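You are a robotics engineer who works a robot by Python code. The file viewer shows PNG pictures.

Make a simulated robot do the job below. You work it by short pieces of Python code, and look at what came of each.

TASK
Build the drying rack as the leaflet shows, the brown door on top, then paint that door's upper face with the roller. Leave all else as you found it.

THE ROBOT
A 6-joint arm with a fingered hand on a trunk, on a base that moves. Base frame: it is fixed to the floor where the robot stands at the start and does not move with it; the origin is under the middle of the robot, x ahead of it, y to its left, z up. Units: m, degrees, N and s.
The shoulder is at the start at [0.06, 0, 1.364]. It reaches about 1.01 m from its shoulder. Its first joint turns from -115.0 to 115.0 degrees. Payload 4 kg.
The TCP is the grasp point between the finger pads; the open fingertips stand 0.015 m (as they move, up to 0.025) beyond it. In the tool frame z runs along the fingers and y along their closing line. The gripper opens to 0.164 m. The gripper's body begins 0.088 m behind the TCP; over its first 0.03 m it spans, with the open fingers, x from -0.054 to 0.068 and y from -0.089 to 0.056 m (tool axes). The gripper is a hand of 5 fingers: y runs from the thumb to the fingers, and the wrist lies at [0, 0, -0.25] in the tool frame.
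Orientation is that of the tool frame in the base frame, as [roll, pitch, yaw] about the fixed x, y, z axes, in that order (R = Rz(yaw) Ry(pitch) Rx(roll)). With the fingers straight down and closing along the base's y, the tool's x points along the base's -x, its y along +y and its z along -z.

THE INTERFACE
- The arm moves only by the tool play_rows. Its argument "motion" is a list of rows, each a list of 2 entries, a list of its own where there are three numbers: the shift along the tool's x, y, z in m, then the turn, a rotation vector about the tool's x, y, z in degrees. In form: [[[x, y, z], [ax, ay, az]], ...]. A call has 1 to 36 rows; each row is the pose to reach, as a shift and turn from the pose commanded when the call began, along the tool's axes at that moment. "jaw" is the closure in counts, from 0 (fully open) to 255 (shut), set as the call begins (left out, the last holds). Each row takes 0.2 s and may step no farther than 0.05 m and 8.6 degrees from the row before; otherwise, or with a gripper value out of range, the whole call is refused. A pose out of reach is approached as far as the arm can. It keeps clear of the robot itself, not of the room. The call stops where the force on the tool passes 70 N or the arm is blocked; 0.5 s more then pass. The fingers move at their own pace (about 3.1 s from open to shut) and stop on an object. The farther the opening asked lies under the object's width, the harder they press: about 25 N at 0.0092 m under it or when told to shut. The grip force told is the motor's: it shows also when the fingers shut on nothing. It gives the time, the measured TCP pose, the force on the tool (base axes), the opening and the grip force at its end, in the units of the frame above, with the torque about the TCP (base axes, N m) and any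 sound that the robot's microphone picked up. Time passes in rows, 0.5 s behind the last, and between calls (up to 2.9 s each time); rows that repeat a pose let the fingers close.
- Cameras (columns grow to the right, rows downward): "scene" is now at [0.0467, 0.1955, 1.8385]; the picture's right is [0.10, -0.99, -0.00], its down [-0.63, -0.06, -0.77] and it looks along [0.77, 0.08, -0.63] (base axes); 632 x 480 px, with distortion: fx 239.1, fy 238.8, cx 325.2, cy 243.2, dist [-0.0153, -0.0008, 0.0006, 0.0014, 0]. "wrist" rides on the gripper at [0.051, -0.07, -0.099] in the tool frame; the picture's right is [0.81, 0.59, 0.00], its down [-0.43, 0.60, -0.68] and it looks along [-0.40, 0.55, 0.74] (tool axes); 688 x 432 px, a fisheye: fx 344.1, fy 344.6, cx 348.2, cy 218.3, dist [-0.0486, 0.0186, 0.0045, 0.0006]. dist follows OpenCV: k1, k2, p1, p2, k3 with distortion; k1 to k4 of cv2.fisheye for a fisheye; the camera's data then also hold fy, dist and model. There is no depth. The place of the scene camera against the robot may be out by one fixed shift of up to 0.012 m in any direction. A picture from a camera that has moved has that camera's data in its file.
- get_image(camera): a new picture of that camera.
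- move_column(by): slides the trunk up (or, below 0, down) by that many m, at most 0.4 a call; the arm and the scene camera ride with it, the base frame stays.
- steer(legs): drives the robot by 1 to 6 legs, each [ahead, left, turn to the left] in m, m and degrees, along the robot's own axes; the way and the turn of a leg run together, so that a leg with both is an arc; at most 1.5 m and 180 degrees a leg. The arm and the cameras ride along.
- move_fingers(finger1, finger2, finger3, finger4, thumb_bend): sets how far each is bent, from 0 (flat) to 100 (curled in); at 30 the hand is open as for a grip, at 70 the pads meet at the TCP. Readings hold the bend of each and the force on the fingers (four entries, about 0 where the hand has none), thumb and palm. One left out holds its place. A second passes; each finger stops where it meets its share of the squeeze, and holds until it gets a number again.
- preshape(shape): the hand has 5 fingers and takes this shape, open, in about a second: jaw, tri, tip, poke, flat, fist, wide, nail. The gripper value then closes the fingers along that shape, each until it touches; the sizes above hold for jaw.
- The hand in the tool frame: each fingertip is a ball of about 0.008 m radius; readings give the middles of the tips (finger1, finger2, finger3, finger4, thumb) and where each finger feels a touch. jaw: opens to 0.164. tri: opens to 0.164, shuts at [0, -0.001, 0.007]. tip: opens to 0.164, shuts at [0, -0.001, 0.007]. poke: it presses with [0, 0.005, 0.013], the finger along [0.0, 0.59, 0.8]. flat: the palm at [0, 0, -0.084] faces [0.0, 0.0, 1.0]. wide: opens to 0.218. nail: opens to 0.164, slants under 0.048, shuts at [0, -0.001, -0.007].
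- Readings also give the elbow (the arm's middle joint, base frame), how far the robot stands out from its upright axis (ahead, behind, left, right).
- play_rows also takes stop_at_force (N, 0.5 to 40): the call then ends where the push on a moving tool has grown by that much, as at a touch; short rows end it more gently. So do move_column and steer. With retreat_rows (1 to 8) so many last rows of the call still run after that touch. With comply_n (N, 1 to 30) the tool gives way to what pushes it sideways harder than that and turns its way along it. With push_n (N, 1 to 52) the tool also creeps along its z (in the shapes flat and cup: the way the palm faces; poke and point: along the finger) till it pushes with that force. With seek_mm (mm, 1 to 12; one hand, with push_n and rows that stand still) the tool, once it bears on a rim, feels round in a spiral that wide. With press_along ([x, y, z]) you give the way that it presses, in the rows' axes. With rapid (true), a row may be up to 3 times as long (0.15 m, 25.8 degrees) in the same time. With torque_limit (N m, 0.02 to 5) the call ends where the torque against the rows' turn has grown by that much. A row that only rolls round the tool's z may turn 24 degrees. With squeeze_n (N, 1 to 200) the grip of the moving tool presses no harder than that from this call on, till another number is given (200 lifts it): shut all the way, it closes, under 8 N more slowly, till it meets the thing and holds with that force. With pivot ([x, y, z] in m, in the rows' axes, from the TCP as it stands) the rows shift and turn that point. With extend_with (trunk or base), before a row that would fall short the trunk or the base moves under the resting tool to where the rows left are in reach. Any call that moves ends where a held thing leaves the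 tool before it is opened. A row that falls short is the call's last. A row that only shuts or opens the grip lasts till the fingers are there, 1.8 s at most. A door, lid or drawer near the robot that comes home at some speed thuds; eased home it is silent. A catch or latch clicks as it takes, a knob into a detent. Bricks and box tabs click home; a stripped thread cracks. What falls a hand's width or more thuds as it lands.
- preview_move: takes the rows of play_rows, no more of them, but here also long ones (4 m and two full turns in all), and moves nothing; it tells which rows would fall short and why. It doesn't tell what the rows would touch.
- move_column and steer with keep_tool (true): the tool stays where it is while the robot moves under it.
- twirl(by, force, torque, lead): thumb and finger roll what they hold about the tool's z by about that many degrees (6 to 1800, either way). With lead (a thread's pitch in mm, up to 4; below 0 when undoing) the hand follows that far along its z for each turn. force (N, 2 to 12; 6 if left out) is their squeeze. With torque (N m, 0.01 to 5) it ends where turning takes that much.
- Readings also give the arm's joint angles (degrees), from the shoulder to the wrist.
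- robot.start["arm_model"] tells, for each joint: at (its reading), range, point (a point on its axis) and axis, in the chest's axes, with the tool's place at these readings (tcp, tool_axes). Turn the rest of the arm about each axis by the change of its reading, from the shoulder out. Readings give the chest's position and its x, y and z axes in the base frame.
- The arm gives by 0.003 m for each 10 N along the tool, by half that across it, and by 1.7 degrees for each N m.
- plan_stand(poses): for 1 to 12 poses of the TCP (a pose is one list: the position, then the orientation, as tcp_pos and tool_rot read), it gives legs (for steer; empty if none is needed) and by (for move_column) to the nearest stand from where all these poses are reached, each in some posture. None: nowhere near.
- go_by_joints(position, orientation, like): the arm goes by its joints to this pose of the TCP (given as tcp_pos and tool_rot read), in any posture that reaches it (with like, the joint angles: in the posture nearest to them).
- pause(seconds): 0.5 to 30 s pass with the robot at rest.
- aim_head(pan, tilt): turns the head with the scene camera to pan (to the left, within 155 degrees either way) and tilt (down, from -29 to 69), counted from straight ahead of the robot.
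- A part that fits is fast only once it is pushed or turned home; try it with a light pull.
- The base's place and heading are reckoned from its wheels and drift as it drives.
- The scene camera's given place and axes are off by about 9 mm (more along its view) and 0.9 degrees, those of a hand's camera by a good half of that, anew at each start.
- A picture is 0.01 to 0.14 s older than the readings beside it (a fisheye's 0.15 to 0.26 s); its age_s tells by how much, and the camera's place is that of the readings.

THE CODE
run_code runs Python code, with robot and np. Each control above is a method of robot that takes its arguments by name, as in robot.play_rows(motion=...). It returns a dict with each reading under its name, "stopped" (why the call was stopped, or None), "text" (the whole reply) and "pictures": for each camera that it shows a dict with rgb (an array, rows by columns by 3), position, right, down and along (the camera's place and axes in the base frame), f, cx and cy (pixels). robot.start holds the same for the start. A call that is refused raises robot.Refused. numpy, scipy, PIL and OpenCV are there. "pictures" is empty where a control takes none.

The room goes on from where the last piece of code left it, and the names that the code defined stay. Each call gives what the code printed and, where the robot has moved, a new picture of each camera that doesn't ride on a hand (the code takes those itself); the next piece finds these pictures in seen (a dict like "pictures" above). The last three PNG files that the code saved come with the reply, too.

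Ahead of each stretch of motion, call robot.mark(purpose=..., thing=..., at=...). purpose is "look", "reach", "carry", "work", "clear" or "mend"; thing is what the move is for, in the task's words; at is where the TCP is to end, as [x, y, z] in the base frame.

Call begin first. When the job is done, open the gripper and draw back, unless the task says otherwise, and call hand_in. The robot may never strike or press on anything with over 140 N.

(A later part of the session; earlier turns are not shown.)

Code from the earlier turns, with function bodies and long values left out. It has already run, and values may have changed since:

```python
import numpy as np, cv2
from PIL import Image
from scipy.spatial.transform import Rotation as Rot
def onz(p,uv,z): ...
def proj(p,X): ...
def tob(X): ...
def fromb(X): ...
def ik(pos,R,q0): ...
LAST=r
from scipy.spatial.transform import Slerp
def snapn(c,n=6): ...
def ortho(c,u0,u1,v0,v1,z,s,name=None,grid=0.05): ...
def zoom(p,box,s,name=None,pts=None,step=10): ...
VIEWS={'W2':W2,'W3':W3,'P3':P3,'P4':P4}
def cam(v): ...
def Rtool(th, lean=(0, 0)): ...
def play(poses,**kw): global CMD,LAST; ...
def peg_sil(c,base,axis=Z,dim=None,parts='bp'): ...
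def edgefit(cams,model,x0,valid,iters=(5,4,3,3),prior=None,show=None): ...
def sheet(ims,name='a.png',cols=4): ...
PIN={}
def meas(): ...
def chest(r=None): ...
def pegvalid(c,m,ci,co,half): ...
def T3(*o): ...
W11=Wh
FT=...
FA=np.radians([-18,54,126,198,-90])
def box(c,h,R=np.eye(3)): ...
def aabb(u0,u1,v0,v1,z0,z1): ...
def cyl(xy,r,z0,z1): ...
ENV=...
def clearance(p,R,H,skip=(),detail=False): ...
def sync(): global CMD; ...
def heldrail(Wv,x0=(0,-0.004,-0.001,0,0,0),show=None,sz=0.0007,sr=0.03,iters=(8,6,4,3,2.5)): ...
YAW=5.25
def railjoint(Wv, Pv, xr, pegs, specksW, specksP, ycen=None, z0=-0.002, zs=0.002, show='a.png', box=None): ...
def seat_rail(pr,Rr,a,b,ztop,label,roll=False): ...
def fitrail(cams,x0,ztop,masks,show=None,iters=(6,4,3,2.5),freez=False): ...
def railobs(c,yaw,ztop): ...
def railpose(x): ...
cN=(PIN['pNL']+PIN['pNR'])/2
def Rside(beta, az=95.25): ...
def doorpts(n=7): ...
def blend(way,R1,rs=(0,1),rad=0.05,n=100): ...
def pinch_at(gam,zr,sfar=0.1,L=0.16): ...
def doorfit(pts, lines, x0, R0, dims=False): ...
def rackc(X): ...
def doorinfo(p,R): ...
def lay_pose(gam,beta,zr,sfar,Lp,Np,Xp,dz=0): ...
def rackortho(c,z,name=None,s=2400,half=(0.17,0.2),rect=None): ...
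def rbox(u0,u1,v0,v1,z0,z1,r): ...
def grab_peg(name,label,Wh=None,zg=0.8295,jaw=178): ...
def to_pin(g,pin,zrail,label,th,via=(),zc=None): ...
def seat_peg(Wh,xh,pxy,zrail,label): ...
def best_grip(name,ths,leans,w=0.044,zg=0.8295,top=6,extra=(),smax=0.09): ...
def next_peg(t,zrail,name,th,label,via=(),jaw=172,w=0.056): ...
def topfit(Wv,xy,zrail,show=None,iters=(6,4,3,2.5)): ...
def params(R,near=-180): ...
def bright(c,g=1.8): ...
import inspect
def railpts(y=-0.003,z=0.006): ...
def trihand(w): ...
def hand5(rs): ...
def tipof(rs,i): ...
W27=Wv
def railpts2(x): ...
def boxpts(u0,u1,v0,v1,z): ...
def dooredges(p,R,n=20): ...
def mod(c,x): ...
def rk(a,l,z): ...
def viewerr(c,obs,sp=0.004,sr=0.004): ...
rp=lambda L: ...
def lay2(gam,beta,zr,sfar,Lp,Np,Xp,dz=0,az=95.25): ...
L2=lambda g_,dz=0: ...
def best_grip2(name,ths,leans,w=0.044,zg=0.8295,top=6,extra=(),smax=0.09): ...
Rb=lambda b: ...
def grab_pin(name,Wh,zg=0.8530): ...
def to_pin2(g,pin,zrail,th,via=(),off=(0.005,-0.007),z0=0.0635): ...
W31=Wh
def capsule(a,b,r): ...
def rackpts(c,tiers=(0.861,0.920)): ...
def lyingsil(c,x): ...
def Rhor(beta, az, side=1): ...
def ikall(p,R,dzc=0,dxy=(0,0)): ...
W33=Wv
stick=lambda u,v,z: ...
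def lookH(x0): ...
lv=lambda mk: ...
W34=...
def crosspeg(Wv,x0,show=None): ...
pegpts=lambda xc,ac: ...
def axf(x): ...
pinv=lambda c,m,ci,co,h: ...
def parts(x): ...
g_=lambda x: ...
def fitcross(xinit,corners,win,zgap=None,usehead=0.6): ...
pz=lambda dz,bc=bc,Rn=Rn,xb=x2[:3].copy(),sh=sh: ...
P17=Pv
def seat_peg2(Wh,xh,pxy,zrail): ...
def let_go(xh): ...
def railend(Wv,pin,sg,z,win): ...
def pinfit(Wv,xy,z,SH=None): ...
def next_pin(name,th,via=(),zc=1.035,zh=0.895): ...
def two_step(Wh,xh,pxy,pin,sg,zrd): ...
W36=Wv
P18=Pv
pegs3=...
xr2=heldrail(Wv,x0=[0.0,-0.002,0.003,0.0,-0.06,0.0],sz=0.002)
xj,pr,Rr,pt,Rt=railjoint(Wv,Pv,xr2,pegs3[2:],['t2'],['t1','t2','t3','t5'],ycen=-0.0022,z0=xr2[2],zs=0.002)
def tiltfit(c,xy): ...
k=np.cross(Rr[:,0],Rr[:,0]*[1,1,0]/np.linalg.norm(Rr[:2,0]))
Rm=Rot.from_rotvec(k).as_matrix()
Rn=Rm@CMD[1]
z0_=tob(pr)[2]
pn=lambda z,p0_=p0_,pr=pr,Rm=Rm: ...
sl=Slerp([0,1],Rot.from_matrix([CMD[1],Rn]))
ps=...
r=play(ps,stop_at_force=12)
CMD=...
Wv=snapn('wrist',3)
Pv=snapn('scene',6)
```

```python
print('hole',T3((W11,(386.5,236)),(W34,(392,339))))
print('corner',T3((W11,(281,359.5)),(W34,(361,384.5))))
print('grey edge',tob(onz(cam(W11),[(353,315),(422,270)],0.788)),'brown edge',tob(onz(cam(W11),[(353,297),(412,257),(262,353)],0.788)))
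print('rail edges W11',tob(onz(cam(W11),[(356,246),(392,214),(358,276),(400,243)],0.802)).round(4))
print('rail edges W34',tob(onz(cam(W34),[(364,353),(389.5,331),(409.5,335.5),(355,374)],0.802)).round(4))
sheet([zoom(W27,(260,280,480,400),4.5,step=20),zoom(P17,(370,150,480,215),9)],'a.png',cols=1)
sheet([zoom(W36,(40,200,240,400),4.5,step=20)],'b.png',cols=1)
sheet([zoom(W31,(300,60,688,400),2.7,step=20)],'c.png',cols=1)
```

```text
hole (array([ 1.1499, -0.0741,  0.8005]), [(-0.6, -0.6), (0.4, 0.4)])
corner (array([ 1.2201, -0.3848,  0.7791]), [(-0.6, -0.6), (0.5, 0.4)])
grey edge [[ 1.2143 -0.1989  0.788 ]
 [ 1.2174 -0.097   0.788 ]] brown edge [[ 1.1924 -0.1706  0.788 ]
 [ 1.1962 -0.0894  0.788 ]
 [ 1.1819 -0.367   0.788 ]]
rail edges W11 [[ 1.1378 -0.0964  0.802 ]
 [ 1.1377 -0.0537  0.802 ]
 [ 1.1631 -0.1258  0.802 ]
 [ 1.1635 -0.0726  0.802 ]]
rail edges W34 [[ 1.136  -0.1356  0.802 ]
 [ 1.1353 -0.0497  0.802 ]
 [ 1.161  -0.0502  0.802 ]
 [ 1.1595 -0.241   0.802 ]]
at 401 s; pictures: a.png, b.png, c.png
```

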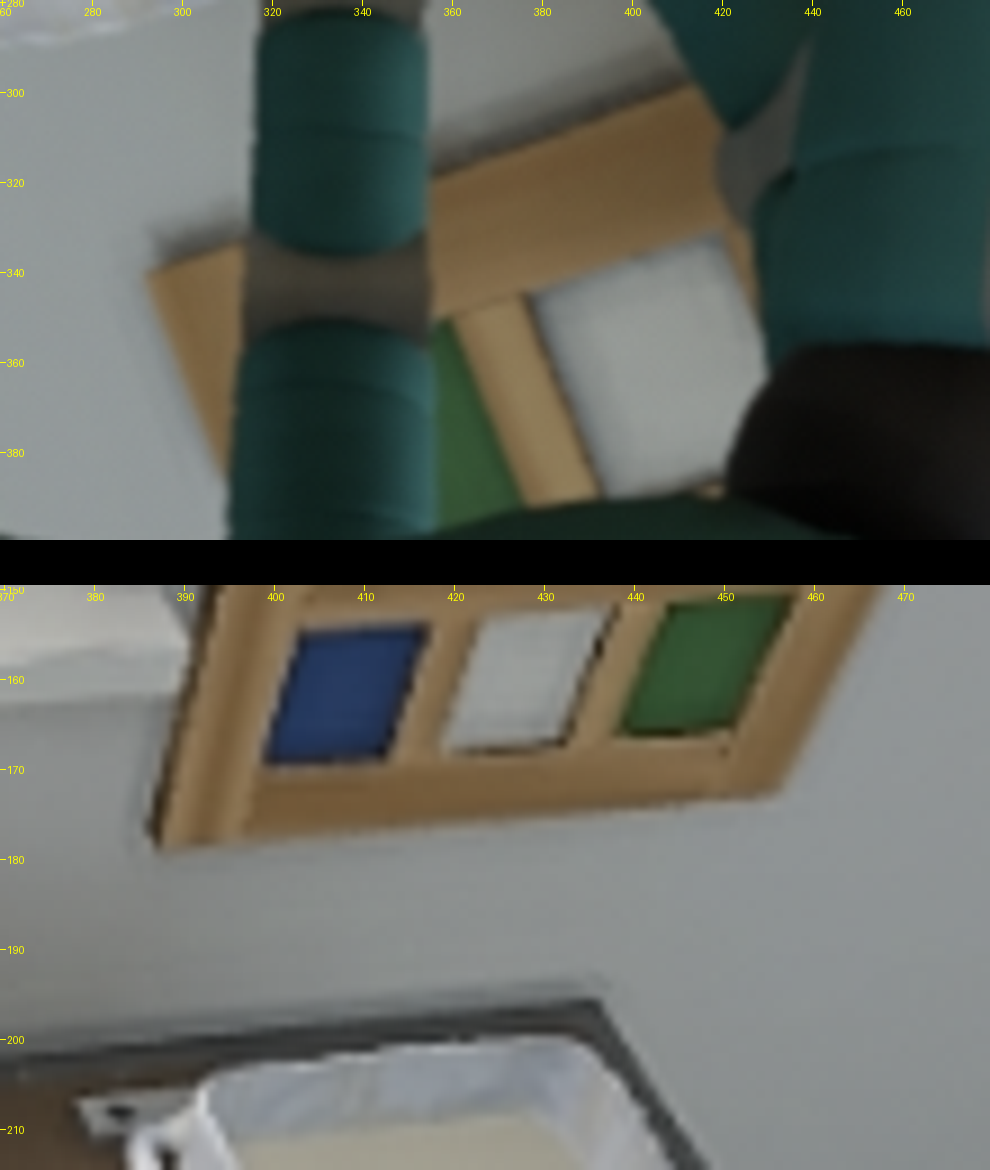

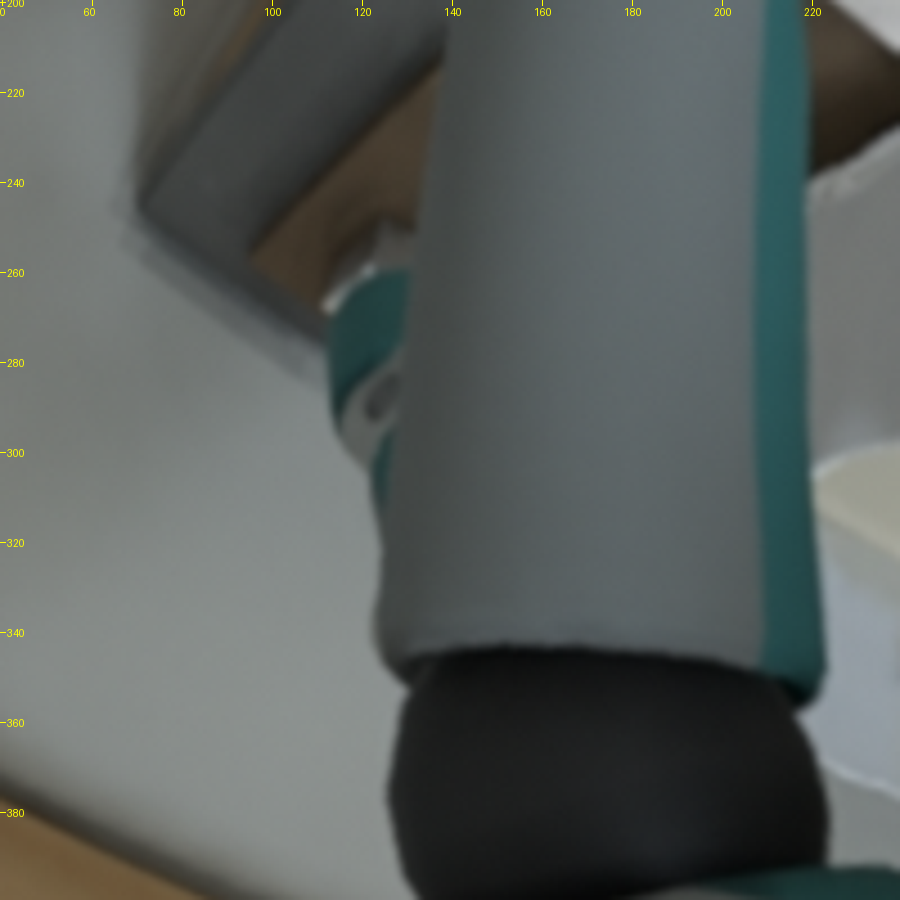

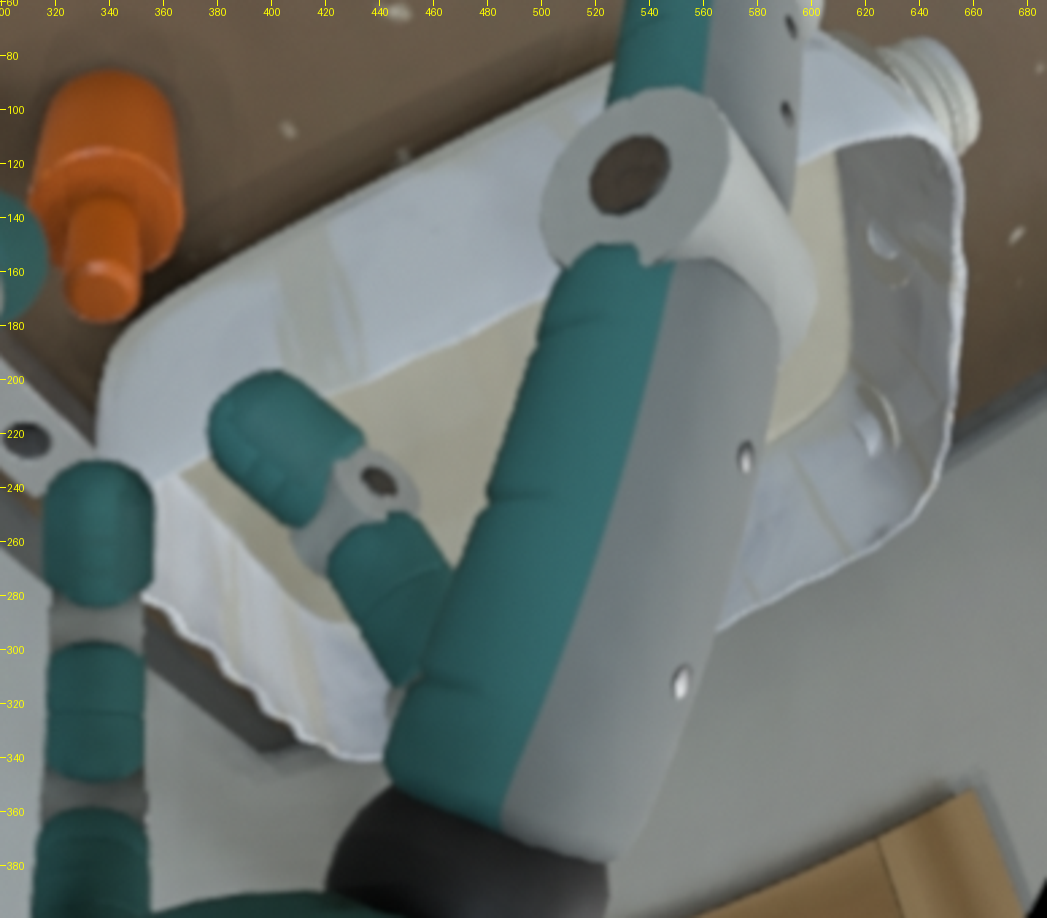

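```python
print('board BR',T3((W27,(292,340.5)),(P17,(456.3,172.8))),'BL',T3((W31,(660,352)),(P17,(387,178.8))))
print('bench corner',T3((W11,(281,359.5)),(W34,(361,384.5)),(W31,(397,338)),(P17,(436,195.6))))
sheet([ortho(cam(P17),0.92,1.24,-0.36,0.10,0.86,2200,None,grid=0.02)],'a.png',cols=1)
sheet([ortho(cam(W31),0.92,1.2,-0.36,-0.02,0.862,2400,None,grid=0.02)],'b.png',cols=1)
sheet([ortho(cam(W11),0.92,1.24,-0.36,0.08,0.862,2200,None,grid=0.02)],'c.png',cols=1)
```

```text
board BR (array([ 1.2092, -0.4377,  0.9277]), [(-0.4, 0.2), (-0.2, -0.1)]) BL (array([ 1.2189, -0.092 ,  0.9257]), [(0.3, -1.1), (0.2, -0.2)])
bench corner (array([ 1.2261, -0.4005,  0.7736]), [(-1.4, 0.2), (0.9, -0.0), (0.4, -0.6), (0.1, -0.1)])
at 401 s; pictures: a.png, b.png, c.png
```

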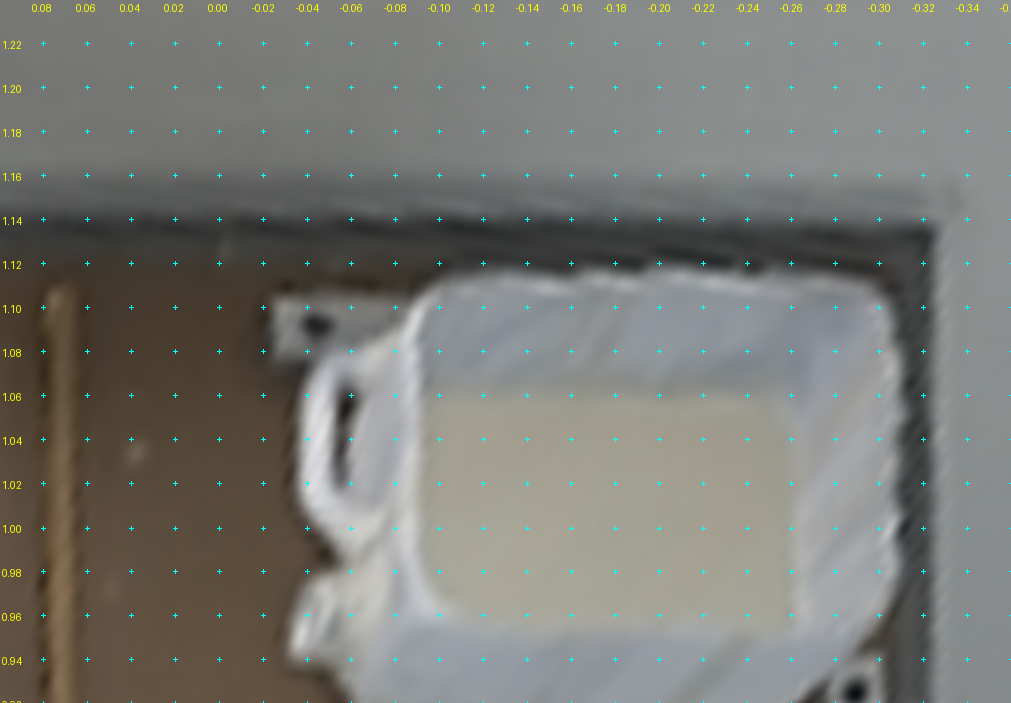

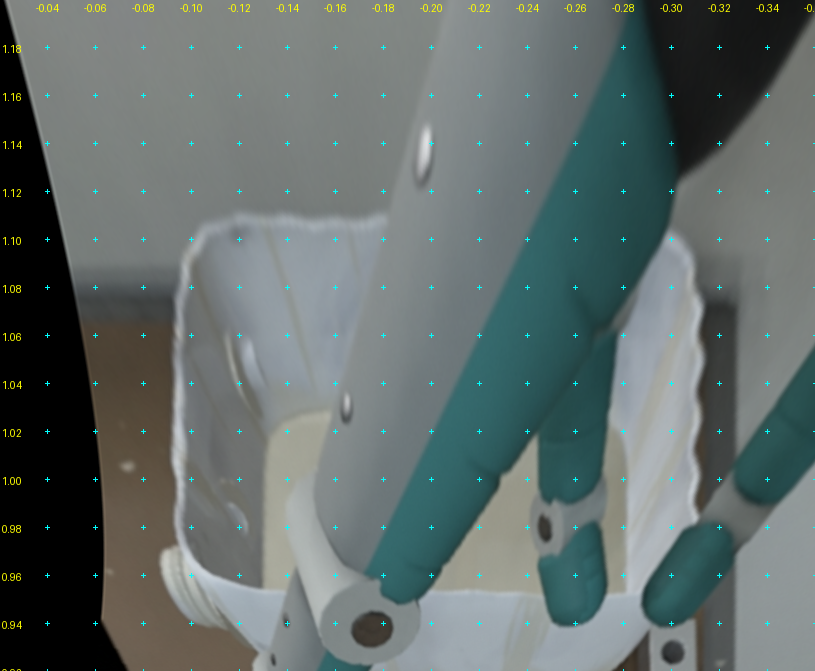

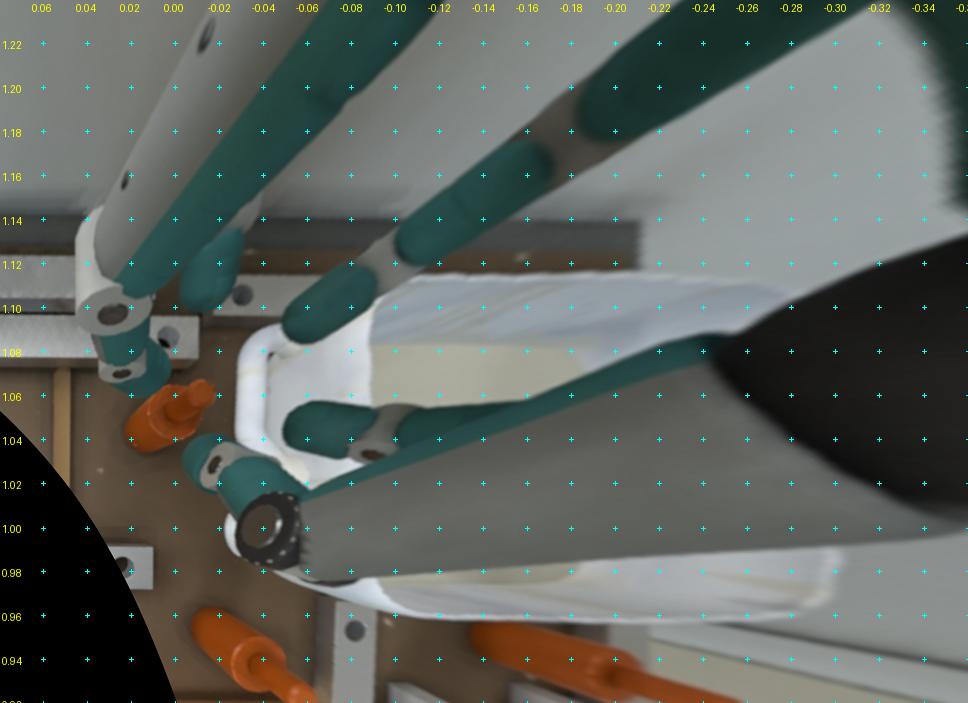

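```python
ENV['wall']=aabb(1.226,1.4,-1,2,0,1.1);ENV['wallR']=aabb(1.226,1.4,-1,-0.05,0.95,2.2);ENV['board']=aabb(1.205,1.25,-0.44,-0.088,0.923,1.5)
ENV.pop('br1');ENV.pop('br2');ENV.pop('handle',None)
ENV['bat1']=aabb(0.895,1.17,0.042,0.050,0.786,0.792);ENV['bat2']=aabb(0.895,1.17,0.226,0.234,0.786,0.792)
ENV['tray']=rbox(0.950,1.116,-0.311,-0.088,0.786,0.86,0.025)
print([ (k,inspect.getclosurevars(ENV[k]).nonlocals) for k in ('leaf','leafbase','roller') ])
print('batten',tob(onz(cam(W34),[(358,262),(358,268),(436,284),(436,290)],0.794)).round(4),tob(onz(cam(W11),[(400,39),(458,86),(465,78)],0.794)).round(4))
Hc=hand5([0.0115,0.0105,0.0105,0.0115,0.0135]);TT=np.array([0,-0.0135,0.0064])
path=[(1.15,-0.074),(1.15,-0.03),(1.15,0.014),(1.09,0.014),(1.03,0.012)]
c0,C0=chest();print(tob(c0))
def evalhook(R,H,tip,dzc):
    cl=(9,'',0);q=np.array([10,60,0,70,0,50,-10.]);q4=[];em=0
    for u,v in path:
        p=fromb([u,v,0.805])-R@tip
        for k,d,i in clearance(p,R,H,('rail5','bench'),True): cl=min(cl,(d,k,i))
        q,e=ik(C0.T@(p+[0,0,0.003]-c0-[0,0,dzc]),C0.T@R,q);em=max(em,e);q4.append(q.copy())
    return cl,round(em,1),np.delete(q4[0],2).round(0).tolist()
res=[]
for dirn in (-45,-55,-65,-75):
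    for lam in (30,38,45):
        l=lam*np.array([np.cos(np.radians(dirn)),np.sin(np.radians(dirn))]);R=Rtool(dirn-180,l)
        print('thumb',dirn,lam,evalhook(R,Hc,TT,0),evalhook(R,Hc,TT,-0.12)[1:])
```

```text
[('leaf', {'R': array([[ 0.8669, -0.    , -0.4985],
       [ 0.    ,  1.    , -0.    ],
       [ 0.4985,  0.    ,  0.8669]]), 'c': array([1.1145, 0.512 , 0.9195]), 'h': array([0.003, 0.208, 0.154])}), ('leafbase', {'R': array([[1., 0., 0.],
       [0., 1., 0.],
       [0., 0., 1.]]), 'c': array([1.095, 0.512, 0.788]), 'h': array([0.095, 0.208, 0.002])}), ('roller', {'R': array([[1., 0., 0.],
       [0., 1., 0.],
       [0., 0., 1.]]), 'c': array([0.9  , 0.697, 0.802]), 'h': array([0.05 , 0.017, 0.016])})]
batten [[1.0609 0.051  0.794 ]
 [1.0639 0.0424 0.794 ]
 [1.1374 0.051  0.794 ]
 [1.1428 0.0417 0.794 ]] [[1.0603 0.0436 0.794 ]
 [1.1066 0.0449 0.794 ]
 [1.1061 0.0517 0.794 ]]
[0.2953 0.167  1.196 ]
thumb -45 30 ((-0.012, 'tray', 3), np.float64(0.0), [12.0, 85.0, 32.0, -25.0, 39.0, 49.0]) (np.float64(0.0), [12.0, 70.0, 43.0, -23.0, 43.0, 46.0])
thumb -45 38 ((-0.0103, 'trayhandle', 3), np.float64(0.0), [11.0, 80.0, 46.0, -45.0, 29.0, 69.0]) (np.float64(0.0), [11.0, 65.0, 55.0, -39.0, 33.0, 62.0])
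thumb -45 45 ((-0.0129, 'trayhandle', 3), np.float64(0.0), [10.0, 78.0, 53.0, -68.0, 26.0, 93.0]) (np.float64(0.0), [10.0, 63.0, 62.0, -59.0, 28.0, 82.0])
thumb -55 30 ((-0.0084, 'trayhandle', 3), np.float64(0.0), [11.0, 95.0, 13.0, -26.0, 52.0, 56.0]) (np.float64(0.0), [11.0, 74.0, 35.0, -26.0, 51.0, 57.0])
thumb -55 38 ((-0.0104, 'trayhandle', 3), np.float64(0.0), [9.0, 84.0, 36.0, -44.0, 39.0, 75.0]) (np.float64(0.0), [9.0, 69.0, 48.0, -41.0, 42.0, 71.0])
thumb -55 45 ((-0.0129, 'trayhandle', 3), np.float64(0.0), [8.0, 82.0, 43.0, -61.0, 36.0, 92.0]) (np.float64(0.0), [8.0, 67.0, 54.0, -56.0, 39.0, 86.0])
thumb -65 30 ((-0.0094, 'trayhandle', 3), np.float64(12.1), [10.0, 96.0, 12.0, -29.0, 56.0, 67.0]) (np.float64(0.0), [10.0, 84.0, 16.0, -27.0, 64.0, 63.0])
thumb -65 38 ((-0.0109, 'trayhandle', 3), np.float64(1.8), [8.0, 97.0, 12.0, -39.0, 55.0, 75.0]) (np.float64(0.0), [8.0, 75.0, 36.0, -40.0, 53.0, 77.0])
thumb -65 45 ((-0.0129, 'trayhandle', 3), np.float64(0.0), [6.0, 91.0, 26.0, -53.0, 49.0, 90.0]) (np.float64(0.0), [6.0, 73.0, 43.0, -52.0, 50.0, 88.0])
thumb -75 30 ((-0.0141, 'sill', 8), np.float64(25.6), [9.0, 96.0, 12.0, -31.0, 60.0, 77.0]) (np.float64(13.3), [9.0, 87.0, 12.0, -29.0, 69.0, 73.0])
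thumb -75 38 ((-0.0104, 'trayhandle', 3), np.float64(19.4), [7.0, 97.0, 12.0, -40.0, 59.0, 84.0]) (np.float64(4.7), [7.0, 88.0, 12.0, -38.0, 68.0, 78.0])
thumb -75 45 ((-0.0129, 'trayhandle', 3), np.float64(16.1), [5.0, 99.0, 12.0, -49.0, 59.0, 91.0]) (np.float64(0.0), [5.0, 86.0, 18.0, -47.0, 65.0, 86.0])
at 401 s; pictures: none, as the robot has not moved
```

```python
import inspect
print(list(ENV.keys()))
print(FA, FT)
print({k:LAST[k] for k in LAST if k not in('pictures','text')})
S=snapn('scene') if False else None
```

```text
['bench', 'wall', 'sill', 'window', 'wallR', 'leaf', 'leafbase', 'tray', 'trayhandle', 'spout', 'brown', 'rail5', 'roller', 'onpFL', 'onpFR', 'onpNR', 'onpNL', 'railF1', 'railN1', 'door1', 'slat1', 'slat2', 'slat3', 'slat4', 't2FR', 't2NR', 't2FL', 't2NL', 'railF2', 'railN2', 'door2', 't3NR', 'plate', 't3FR', 't3FL', 't3NL', 'railN3', 'board', 'bat1', 'bat2']
[-0.3142  0.9425  2.1991  3.4558 -1.5708] [[ 0.008   0.047  -0.039   0.021  -0.01    0.006 ]
 [ 0.0195  0.053  -0.04    0.03   -0.01    0.006 ]
 [ 0.039   0.066  -0.043   0.049  -0.011   0.006 ]
 [ 0.09    0.0725 -0.047   0.085  -0.013   0.007 ]
 [ 0.1187  0.087  -0.06    0.107  -0.028  -0.011 ]]
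{'stopped': None, 't': 401.1, 'tcp_pos': [0.7632, 0.011, 0.9864], 'tool_rot': [-180.0, -2.5, 73.6], 'force': [0.1, -0.1, 1.7], 'ft_torque': [0.0, 0.01, -0.01], 'grip_width': 0.0289, 'grip_force': 25.1, 'shape': 'tri', 'bend': [27.0, 66.0, 66.0, 27.0, 63.0], 'finger forces': [0.1, 13.8, 14.5, 0.1, 27.3, 0.0], 'fingertips': [[0.0886, -0.0295, 0.0051], [0.0089, 0.0156, 0.0044], [-0.0087, 0.0151, 0.0046], [-0.0891, -0.0289, 0.0045], [0.0004, -0.0215, 0.0065]], 'touch': [None, [0.0092, 0.0111, 0.0056], [-0.0088, 0.011, 0.0046], None, [-0.0008, -0.0174, 0.0057]], 'joint angles': [-18.8, 9.6, 0.0, 133.5, 4.2, 36.4, 10.1], 'elbow': [0.483, 0.016, 1.5377], "joints allow a turn about the tool's z of": [160.0, -180.0], 'trunk travel left (down, up)': [-0.724, 0.266], 'robot x, y, heading': [0.334, 0.0465, -22.0], 'stands out': [0.471, 0.351, 0.314, 0.308], 'chest position': [0.3339, 0.0436, 1.196], 'chest axes': [[0.9282, -0.3721, -0.0008], [0.3721, 0.9282, -0.0012], [0.0012, 0.0008, 1.0]], 'head pan, tilt': [-8.0, 52.0]}
at 401 s; pictures: none, as the robot has not moved
```

```python
P19=snapn('scene',8)
Image.fromarray(P19['rgb']).resize((1264,960),Image.BICUBIC).save('a.png')
ortho(cam(P19),0.85,1.25,-0.42,0.3,0.80,1800,'b.png')
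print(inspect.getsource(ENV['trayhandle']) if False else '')
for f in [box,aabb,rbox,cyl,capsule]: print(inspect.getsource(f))
```

```text
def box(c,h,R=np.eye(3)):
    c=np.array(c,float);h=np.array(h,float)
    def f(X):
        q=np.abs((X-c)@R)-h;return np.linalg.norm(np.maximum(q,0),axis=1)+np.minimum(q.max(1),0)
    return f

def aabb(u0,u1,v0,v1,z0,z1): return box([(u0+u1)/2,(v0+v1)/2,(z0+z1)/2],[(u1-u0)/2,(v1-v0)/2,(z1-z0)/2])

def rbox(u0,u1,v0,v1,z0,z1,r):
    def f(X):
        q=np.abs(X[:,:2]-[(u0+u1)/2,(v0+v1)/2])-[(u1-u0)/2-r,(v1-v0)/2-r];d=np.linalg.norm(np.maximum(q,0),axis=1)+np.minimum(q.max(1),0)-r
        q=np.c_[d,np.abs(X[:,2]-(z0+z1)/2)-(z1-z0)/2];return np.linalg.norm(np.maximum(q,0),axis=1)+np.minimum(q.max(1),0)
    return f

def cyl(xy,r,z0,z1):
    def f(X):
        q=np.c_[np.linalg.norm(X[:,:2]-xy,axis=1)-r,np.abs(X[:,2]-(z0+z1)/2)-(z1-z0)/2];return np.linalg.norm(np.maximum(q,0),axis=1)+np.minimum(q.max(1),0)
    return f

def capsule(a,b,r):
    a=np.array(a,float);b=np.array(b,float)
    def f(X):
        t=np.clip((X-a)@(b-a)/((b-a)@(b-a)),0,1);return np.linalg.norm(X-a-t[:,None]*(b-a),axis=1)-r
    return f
at 401 s; pictures: a.png, b.png
```

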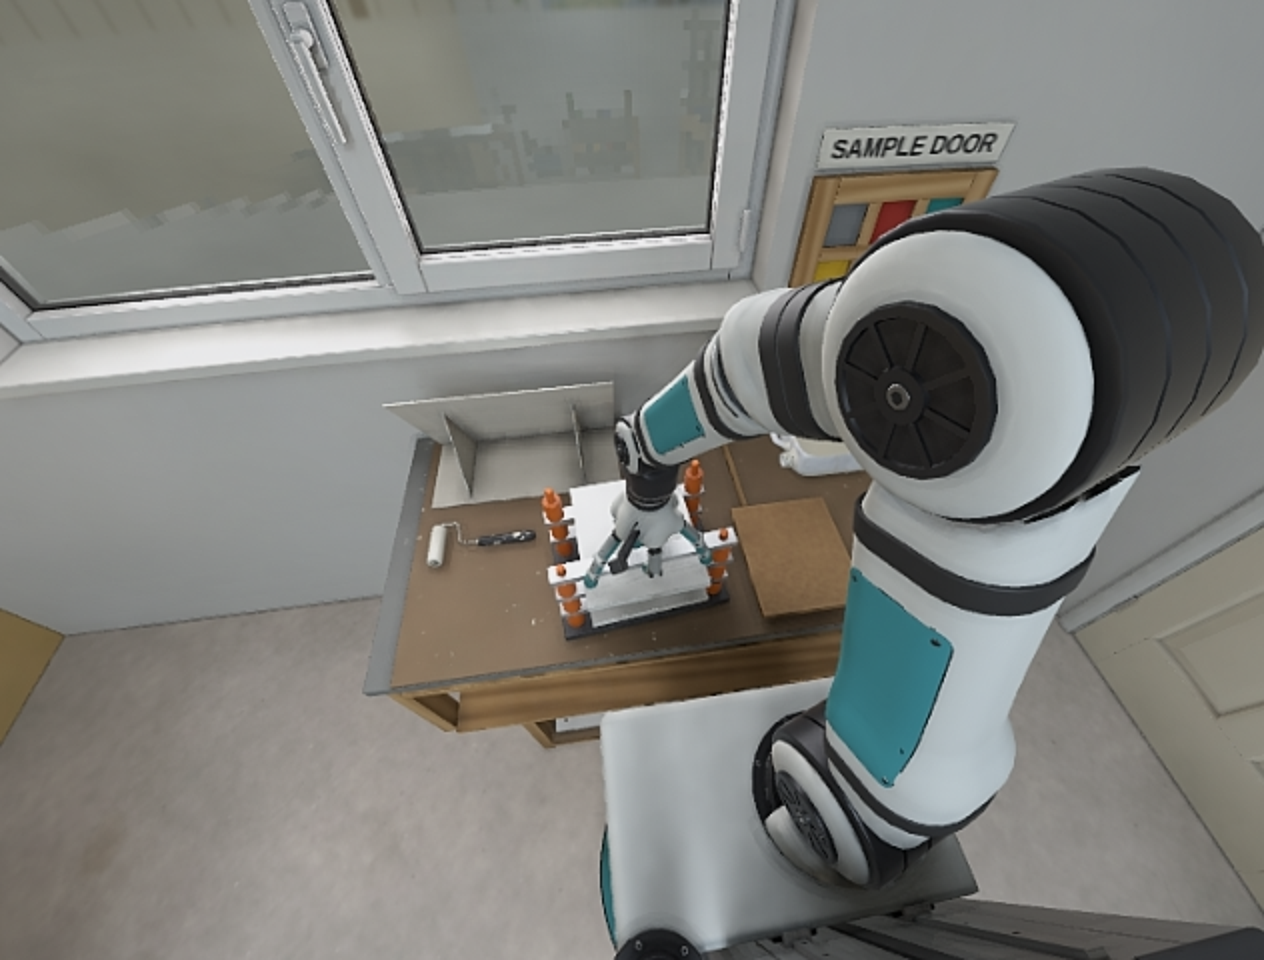

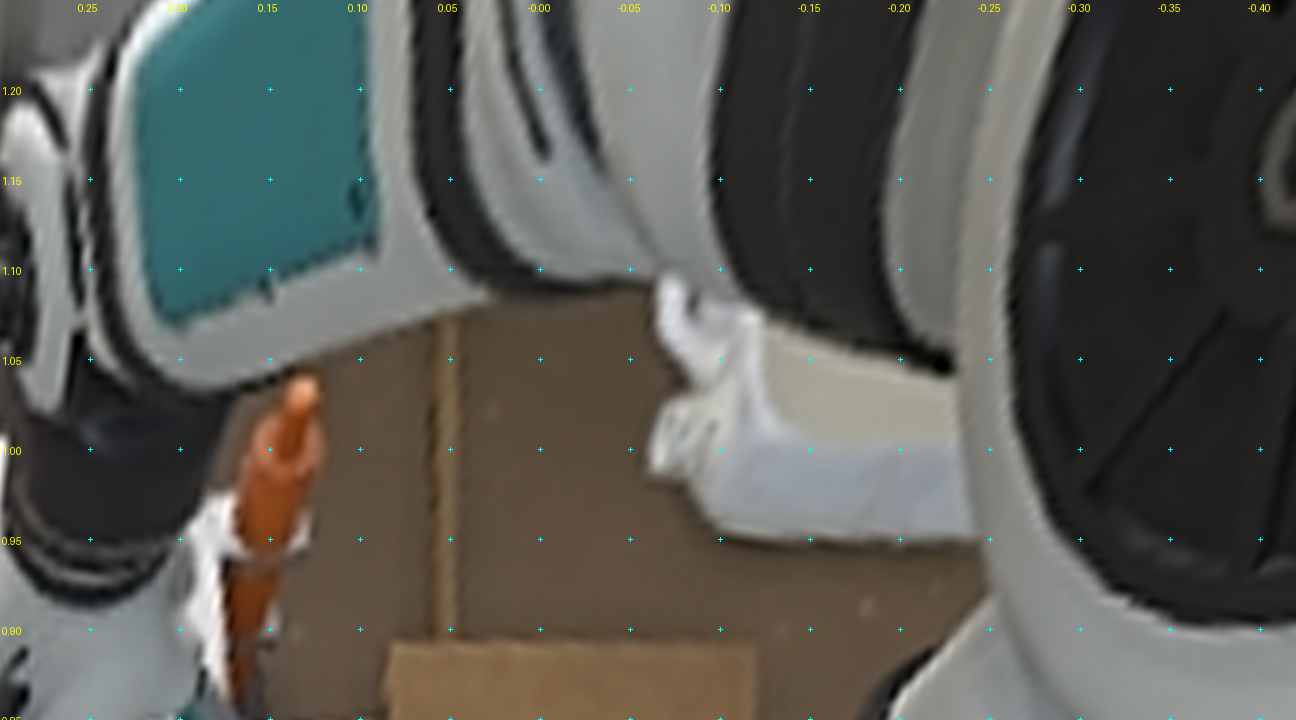

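```python
allv={k:v for k,v in globals().items() if isinstance(v,dict) and 'rgb' in v and k[0] in 'WP' and k[1:].isdigit()}
allv.update({k:v for k,v in VIEWS.items()})
X5=fromb([[1.15,-0.074,0.8],[1.15,-0.2,0.8],[1.15,-0.33,0.8]])
for k,v in allv.items():
    try:
        c=cam(v) if k not in VIEWS else cam(k)
        uv=proj(c,X5);d=(X5-np.array(c['position']))@np.array(c['along'])
        h,w=c['rgb'].shape[:2]
        if d[0]>0 and 0<uv[0,0]<w and 0<uv[0,1]<h: print(k,tob(c['position']).round(2),uv.round(0).tolist())
    except Exception as e: print(k,e)
```

```text
P1 [-0.01  0.11  1.82] [[296.0, 240.0], [314.0, 236.0], [333.0, 231.0]]
P0 [-0.02  0.2   1.83] [[463.0, 280.0], [488.0, 288.0], [515.0, 296.0]]
P3 [0.28 0.47 1.8 ] [[396.0, 220.0], [417.0, 217.0], [438.0, 215.0]]
W1 [ 0.61 -0.03  1.07] [[56.0, 235.0], [3.0, 186.0], [-47.0, 135.0]]
W2 [ 0.61 -0.03  1.07] [[55.0, 234.0], [2.0, 185.0], [-47.0, 135.0]]
P4 [0.28 0.47 1.8 ] [[396.0, 220.0], [417.0, 218.0], [438.0, 215.0]]
W4 [0.69 0.46 1.1 ] [[270.0, 355.0], [235.0, 364.0], [206.0, 370.0]]
P5 [0.28 0.47 1.8 ] [[396.0, 220.0], [417.0, 218.0], [438.0, 215.0]]
W5 [0.75 0.33 1.01] [[292.0, 374.0], [246.0, 383.0], [210.0, 388.0]]
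P6 [0.34 0.34 1.71] [[380.0, 219.0], [403.0, 216.0], [426.0, 213.0]]
W6 [0.99 0.23 0.99] [[208.0, 310.0], [159.0, 331.0], [127.0, 345.0]]
W7 [0.99 0.23 0.93] [[192.0, 353.0], [145.0, 366.0], [115.0, 373.0]]
W8 [0.8  0.24 0.99] [[314.0, 370.0], [256.0, 381.0], [213.0, 388.0]]
W9 [0.79 0.24 0.95] [[313.0, 397.0], [254.0, 405.0], [210.0, 409.0]]
W10 [0.97 0.14 0.99] [[273.0, 295.0], [202.0, 324.0], [157.0, 341.0]]
W11 [1.01 0.06 0.99] [[386.0, 235.0], [302.0, 305.0], [251.0, 345.0]]
P7 [0.33 0.34 1.71] [[380.0, 219.0], [403.0, 217.0], [426.0, 214.0]]
W12 [0.78 0.51 0.95] [[270.0, 422.0], [239.0, 426.0], [215.0, 429.0]]
W13 [1.   0.3  0.99] [[221.0, 384.0], [191.0, 413.0], [171.0, 433.0]]
W14 [0.9  0.2  1.02] [[285.0, 316.0], [224.0, 337.0], [180.0, 350.0]]
P8 [0.34 0.34 1.71] [[380.0, 219.0], [403.0, 216.0], [426.0, 214.0]]
W15 [0.9  0.2  0.91] [[281.0, 400.0], [216.0, 406.0], [172.0, 409.0]]
W16 [0.78 0.36 1.01] [[235.0, 367.0], [192.0, 372.0], [159.0, 375.0]]
P9 [0.34 0.34 1.71] [[380.0, 219.0], [403.0, 217.0], [426.0, 214.0]]
W17 [1.01 0.17 0.94] [[198.0, 273.0], [144.0, 307.0], [111.0, 328.0]]
W18 [0.94 0.17 0.9 ] [[252.0, 341.0], [187.0, 360.0], [146.0, 371.0]]
P10 [0.34 0.34 1.71] [[380.0, 219.0], [403.0, 216.0], [426.0, 214.0]]
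W19 [0.95 0.17 0.9 ] [[240.0, 333.0], [177.0, 354.0], [137.0, 365.0]]
P11 [0.34 0.34 1.71] [[380.0, 219.0], [403.0, 216.0], [426.0, 214.0]]
W20 [0.63 0.35 1.01] [[298.0, 391.0], [253.0, 396.0], [216.0, 398.0]]
P12 [0.33 0.34 1.71] [[380.0, 219.0], [403.0, 216.0], [426.0, 214.0]]
P13 [0.34 0.34 1.71] [[380.0, 219.0], [403.0, 216.0], [426.0, 214.0]]
W25 [0.89 0.03 1.03] [[562.0, 195.0], [495.0, 272.0], [440.0, 326.0]]
W26 [0.93 0.2  0.99] [[250.0, 285.0], [192.0, 312.0], [154.0, 330.0]]
P14 [0.34 0.34 1.63] [[383.0, 208.0], [407.0, 205.0], [431.0, 203.0]]
W27 [ 0.78 -0.08  0.91] [[470.0, 149.0], [375.0, 199.0], [293.0, 242.0]]
W28 [ 0.8  -0.1   0.88] [[495.0, 160.0], [390.0, 213.0], [299.0, 258.0]]
P15 [0.33 0.34 1.63] [[382.0, 208.0], [407.0, 205.0], [431.0, 203.0]]
W30 [ 0.6  -0.18  1.  ] [[604.0, 316.0], [535.0, 348.0], [463.0, 374.0]]
P16 [0.34 0.34 1.63] [[382.0, 208.0], [407.0, 205.0], [431.0, 203.0]]
W31 [ 0.84 -0.21  1.  ] [[630.0, 218.0], [532.0, 270.0], [423.0, 315.0]]
W32 [0.65 0.21 1.13] [[373.0, 324.0], [321.0, 341.0], [277.0, 353.0]]
W33 [0.71 0.12 1.09] [[437.0, 281.0], [372.0, 294.0], [318.0, 303.0]]
W34 [1.   0.28 0.96] [[393.0, 339.0], [358.0, 366.0], [335.0, 383.0]]
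W35 [0.73 0.75 1.  ] [[178.0, 400.0], [158.0, 401.0], [141.0, 402.0]]
P17 [0.34 0.34 1.63] [[383.0, 208.0], [407.0, 205.0], [431.0, 203.0]]
W36 [ 0.84 -0.42  0.97] [[298.0, 367.0], [228.0, 333.0], [135.0, 277.0]]
P18 [0.34 0.33 1.63] [[382.0, 208.0], [407.0, 205.0], [431.0, 203.0]]
P19 [0.33 0.34 1.63] [[383.0, 208.0], [407.0, 205.0], [431.0, 203.0]]
at 401 s; pictures: none, as the robot has not moved
```

```python
zoom(allv['W11'],(180,150,480,420),4,'a.png',step=20)
zoom(allv['W17'],(60,200,300,400),5,'b.png',step=20)
zoom(allv['W36'],(60,180,400,432),3.5,'c.png',step=20)
```

```text
at 401 s; pictures: a.png, b.png, c.png
```

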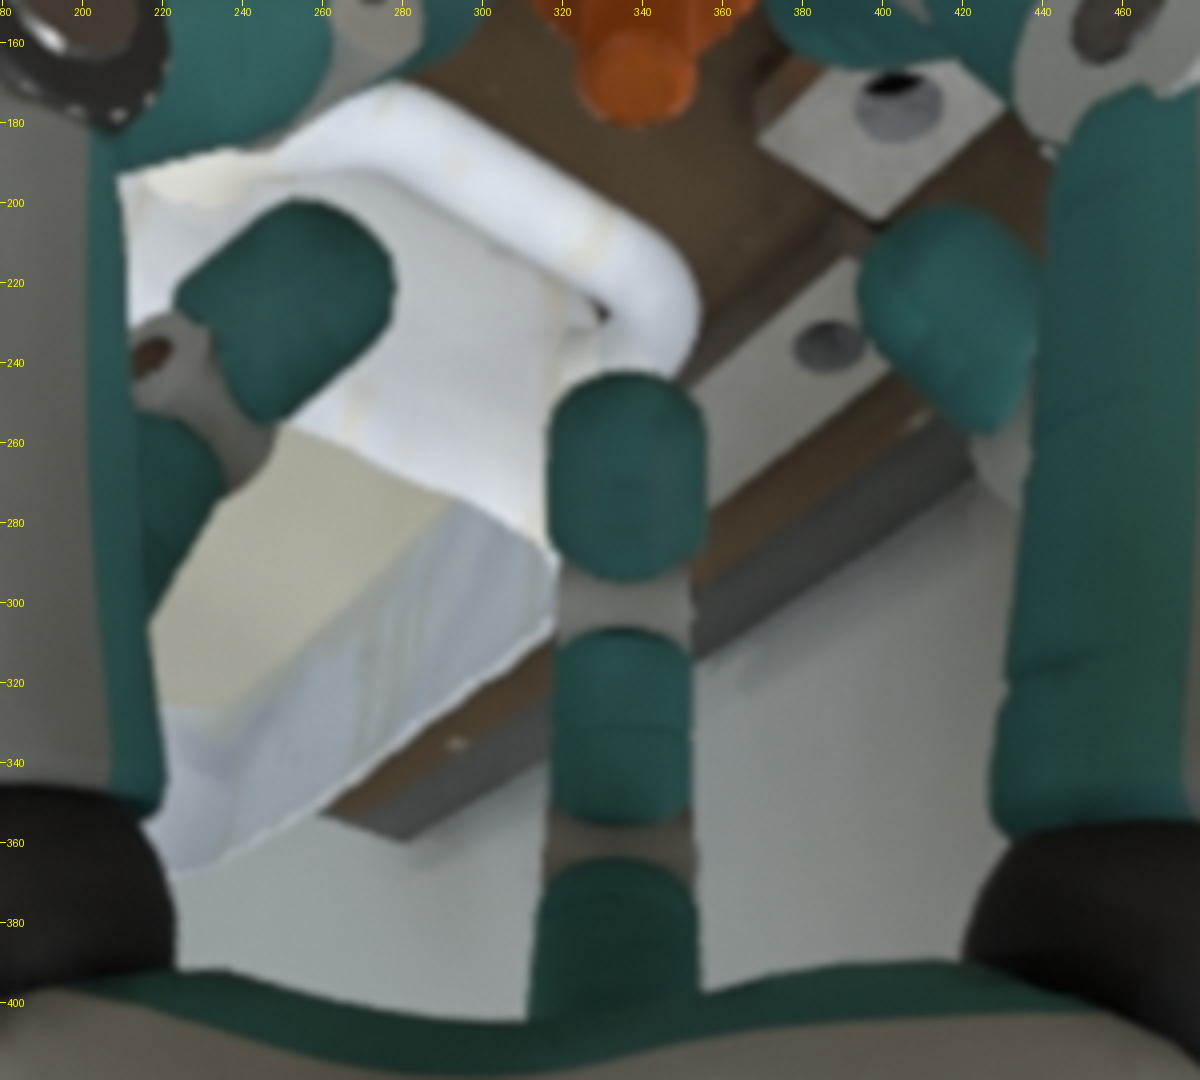

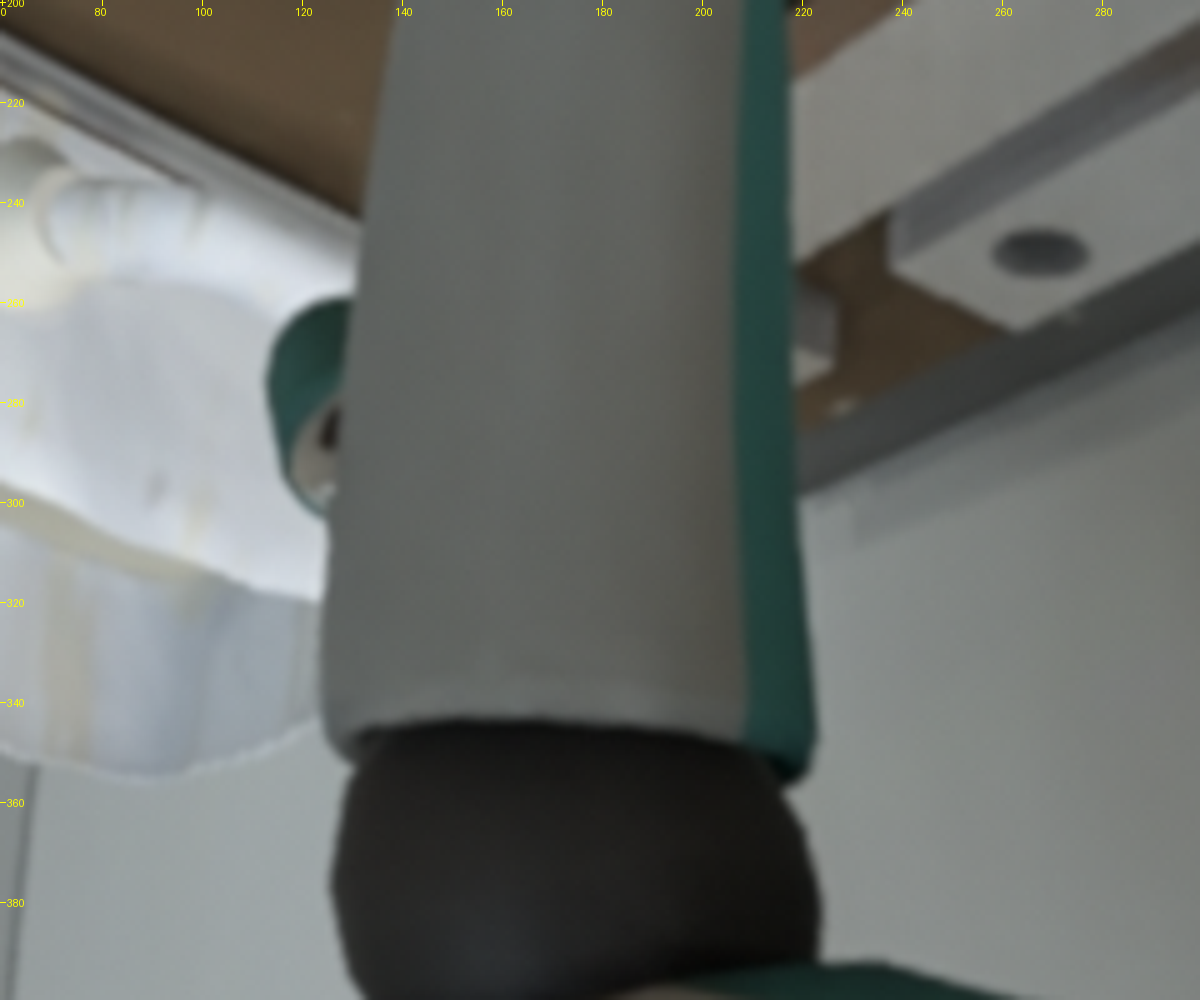

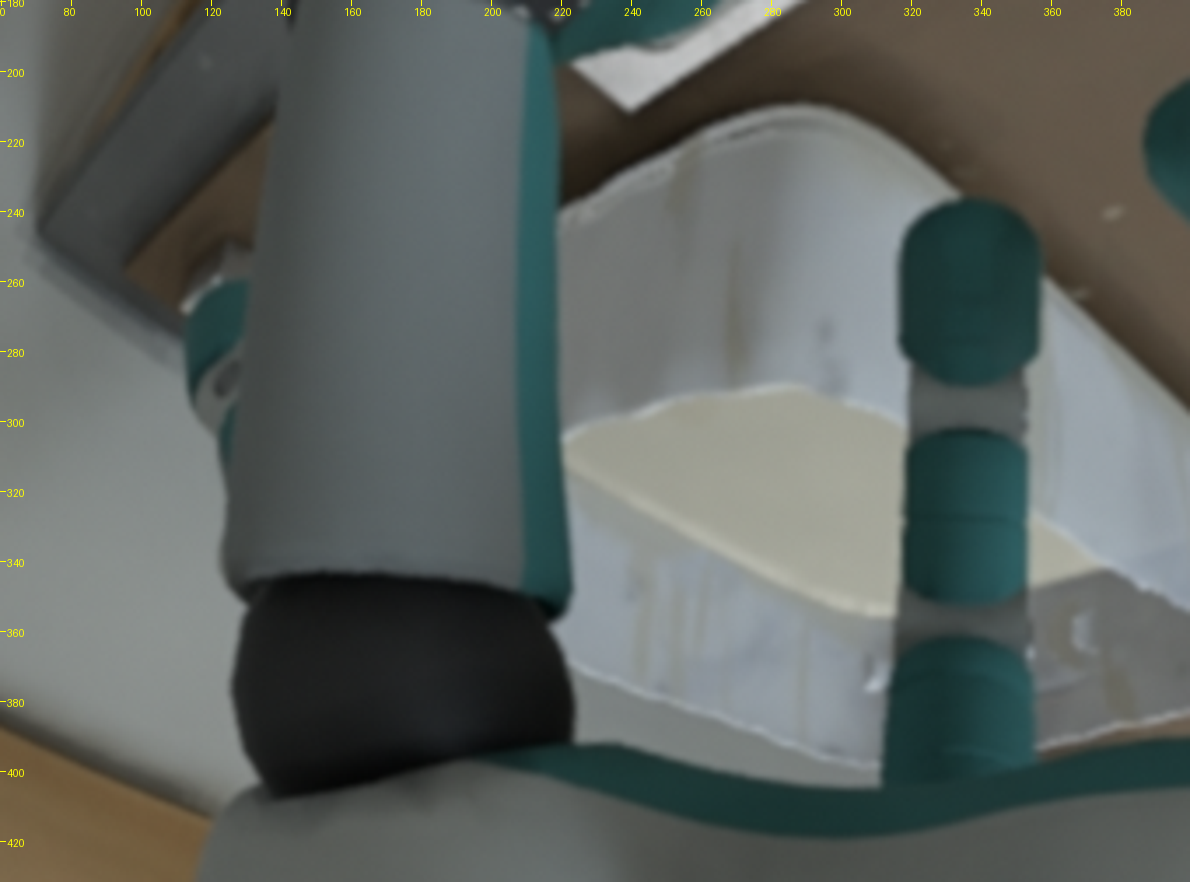

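```python
ims=[]
def drawcaps(v,caps,box,s,step=20):
    c=cam(v);pts=[]
    for a,b,r in caps:
        for t in np.linspace(0,1,8): pts.append(np.array(a)*(1-t)+np.array(b)*t)
    return zoom(c,box,s,None,proj(c,fromb(np.array(pts))),step)
caps=[((1.045,-0.066,0.82),(1.098,-0.066,0.82),0.008),((1.098,-0.066,0.82),(1.106,-0.09,0.82),0.008),((1.045,-0.066,0.82),(1.025,-0.085,0.82),0.008)]
for k in ['W11','W25','W10','W14','W26','W33','W34','W27']:
    c=cam(allv[k]);uv=proj(c,fromb([1.07,-0.07,0.82]))[0].astype(int);h=70 if k=='W11' else 50
    ims.append(drawcaps(allv[k],caps,(uv[0]-h,uv[1]-h,uv[0]+h,uv[1]+h),200/h))
sheet(ims,'a.png',4)
```

```text
at 401 s; pictures: a.png
```

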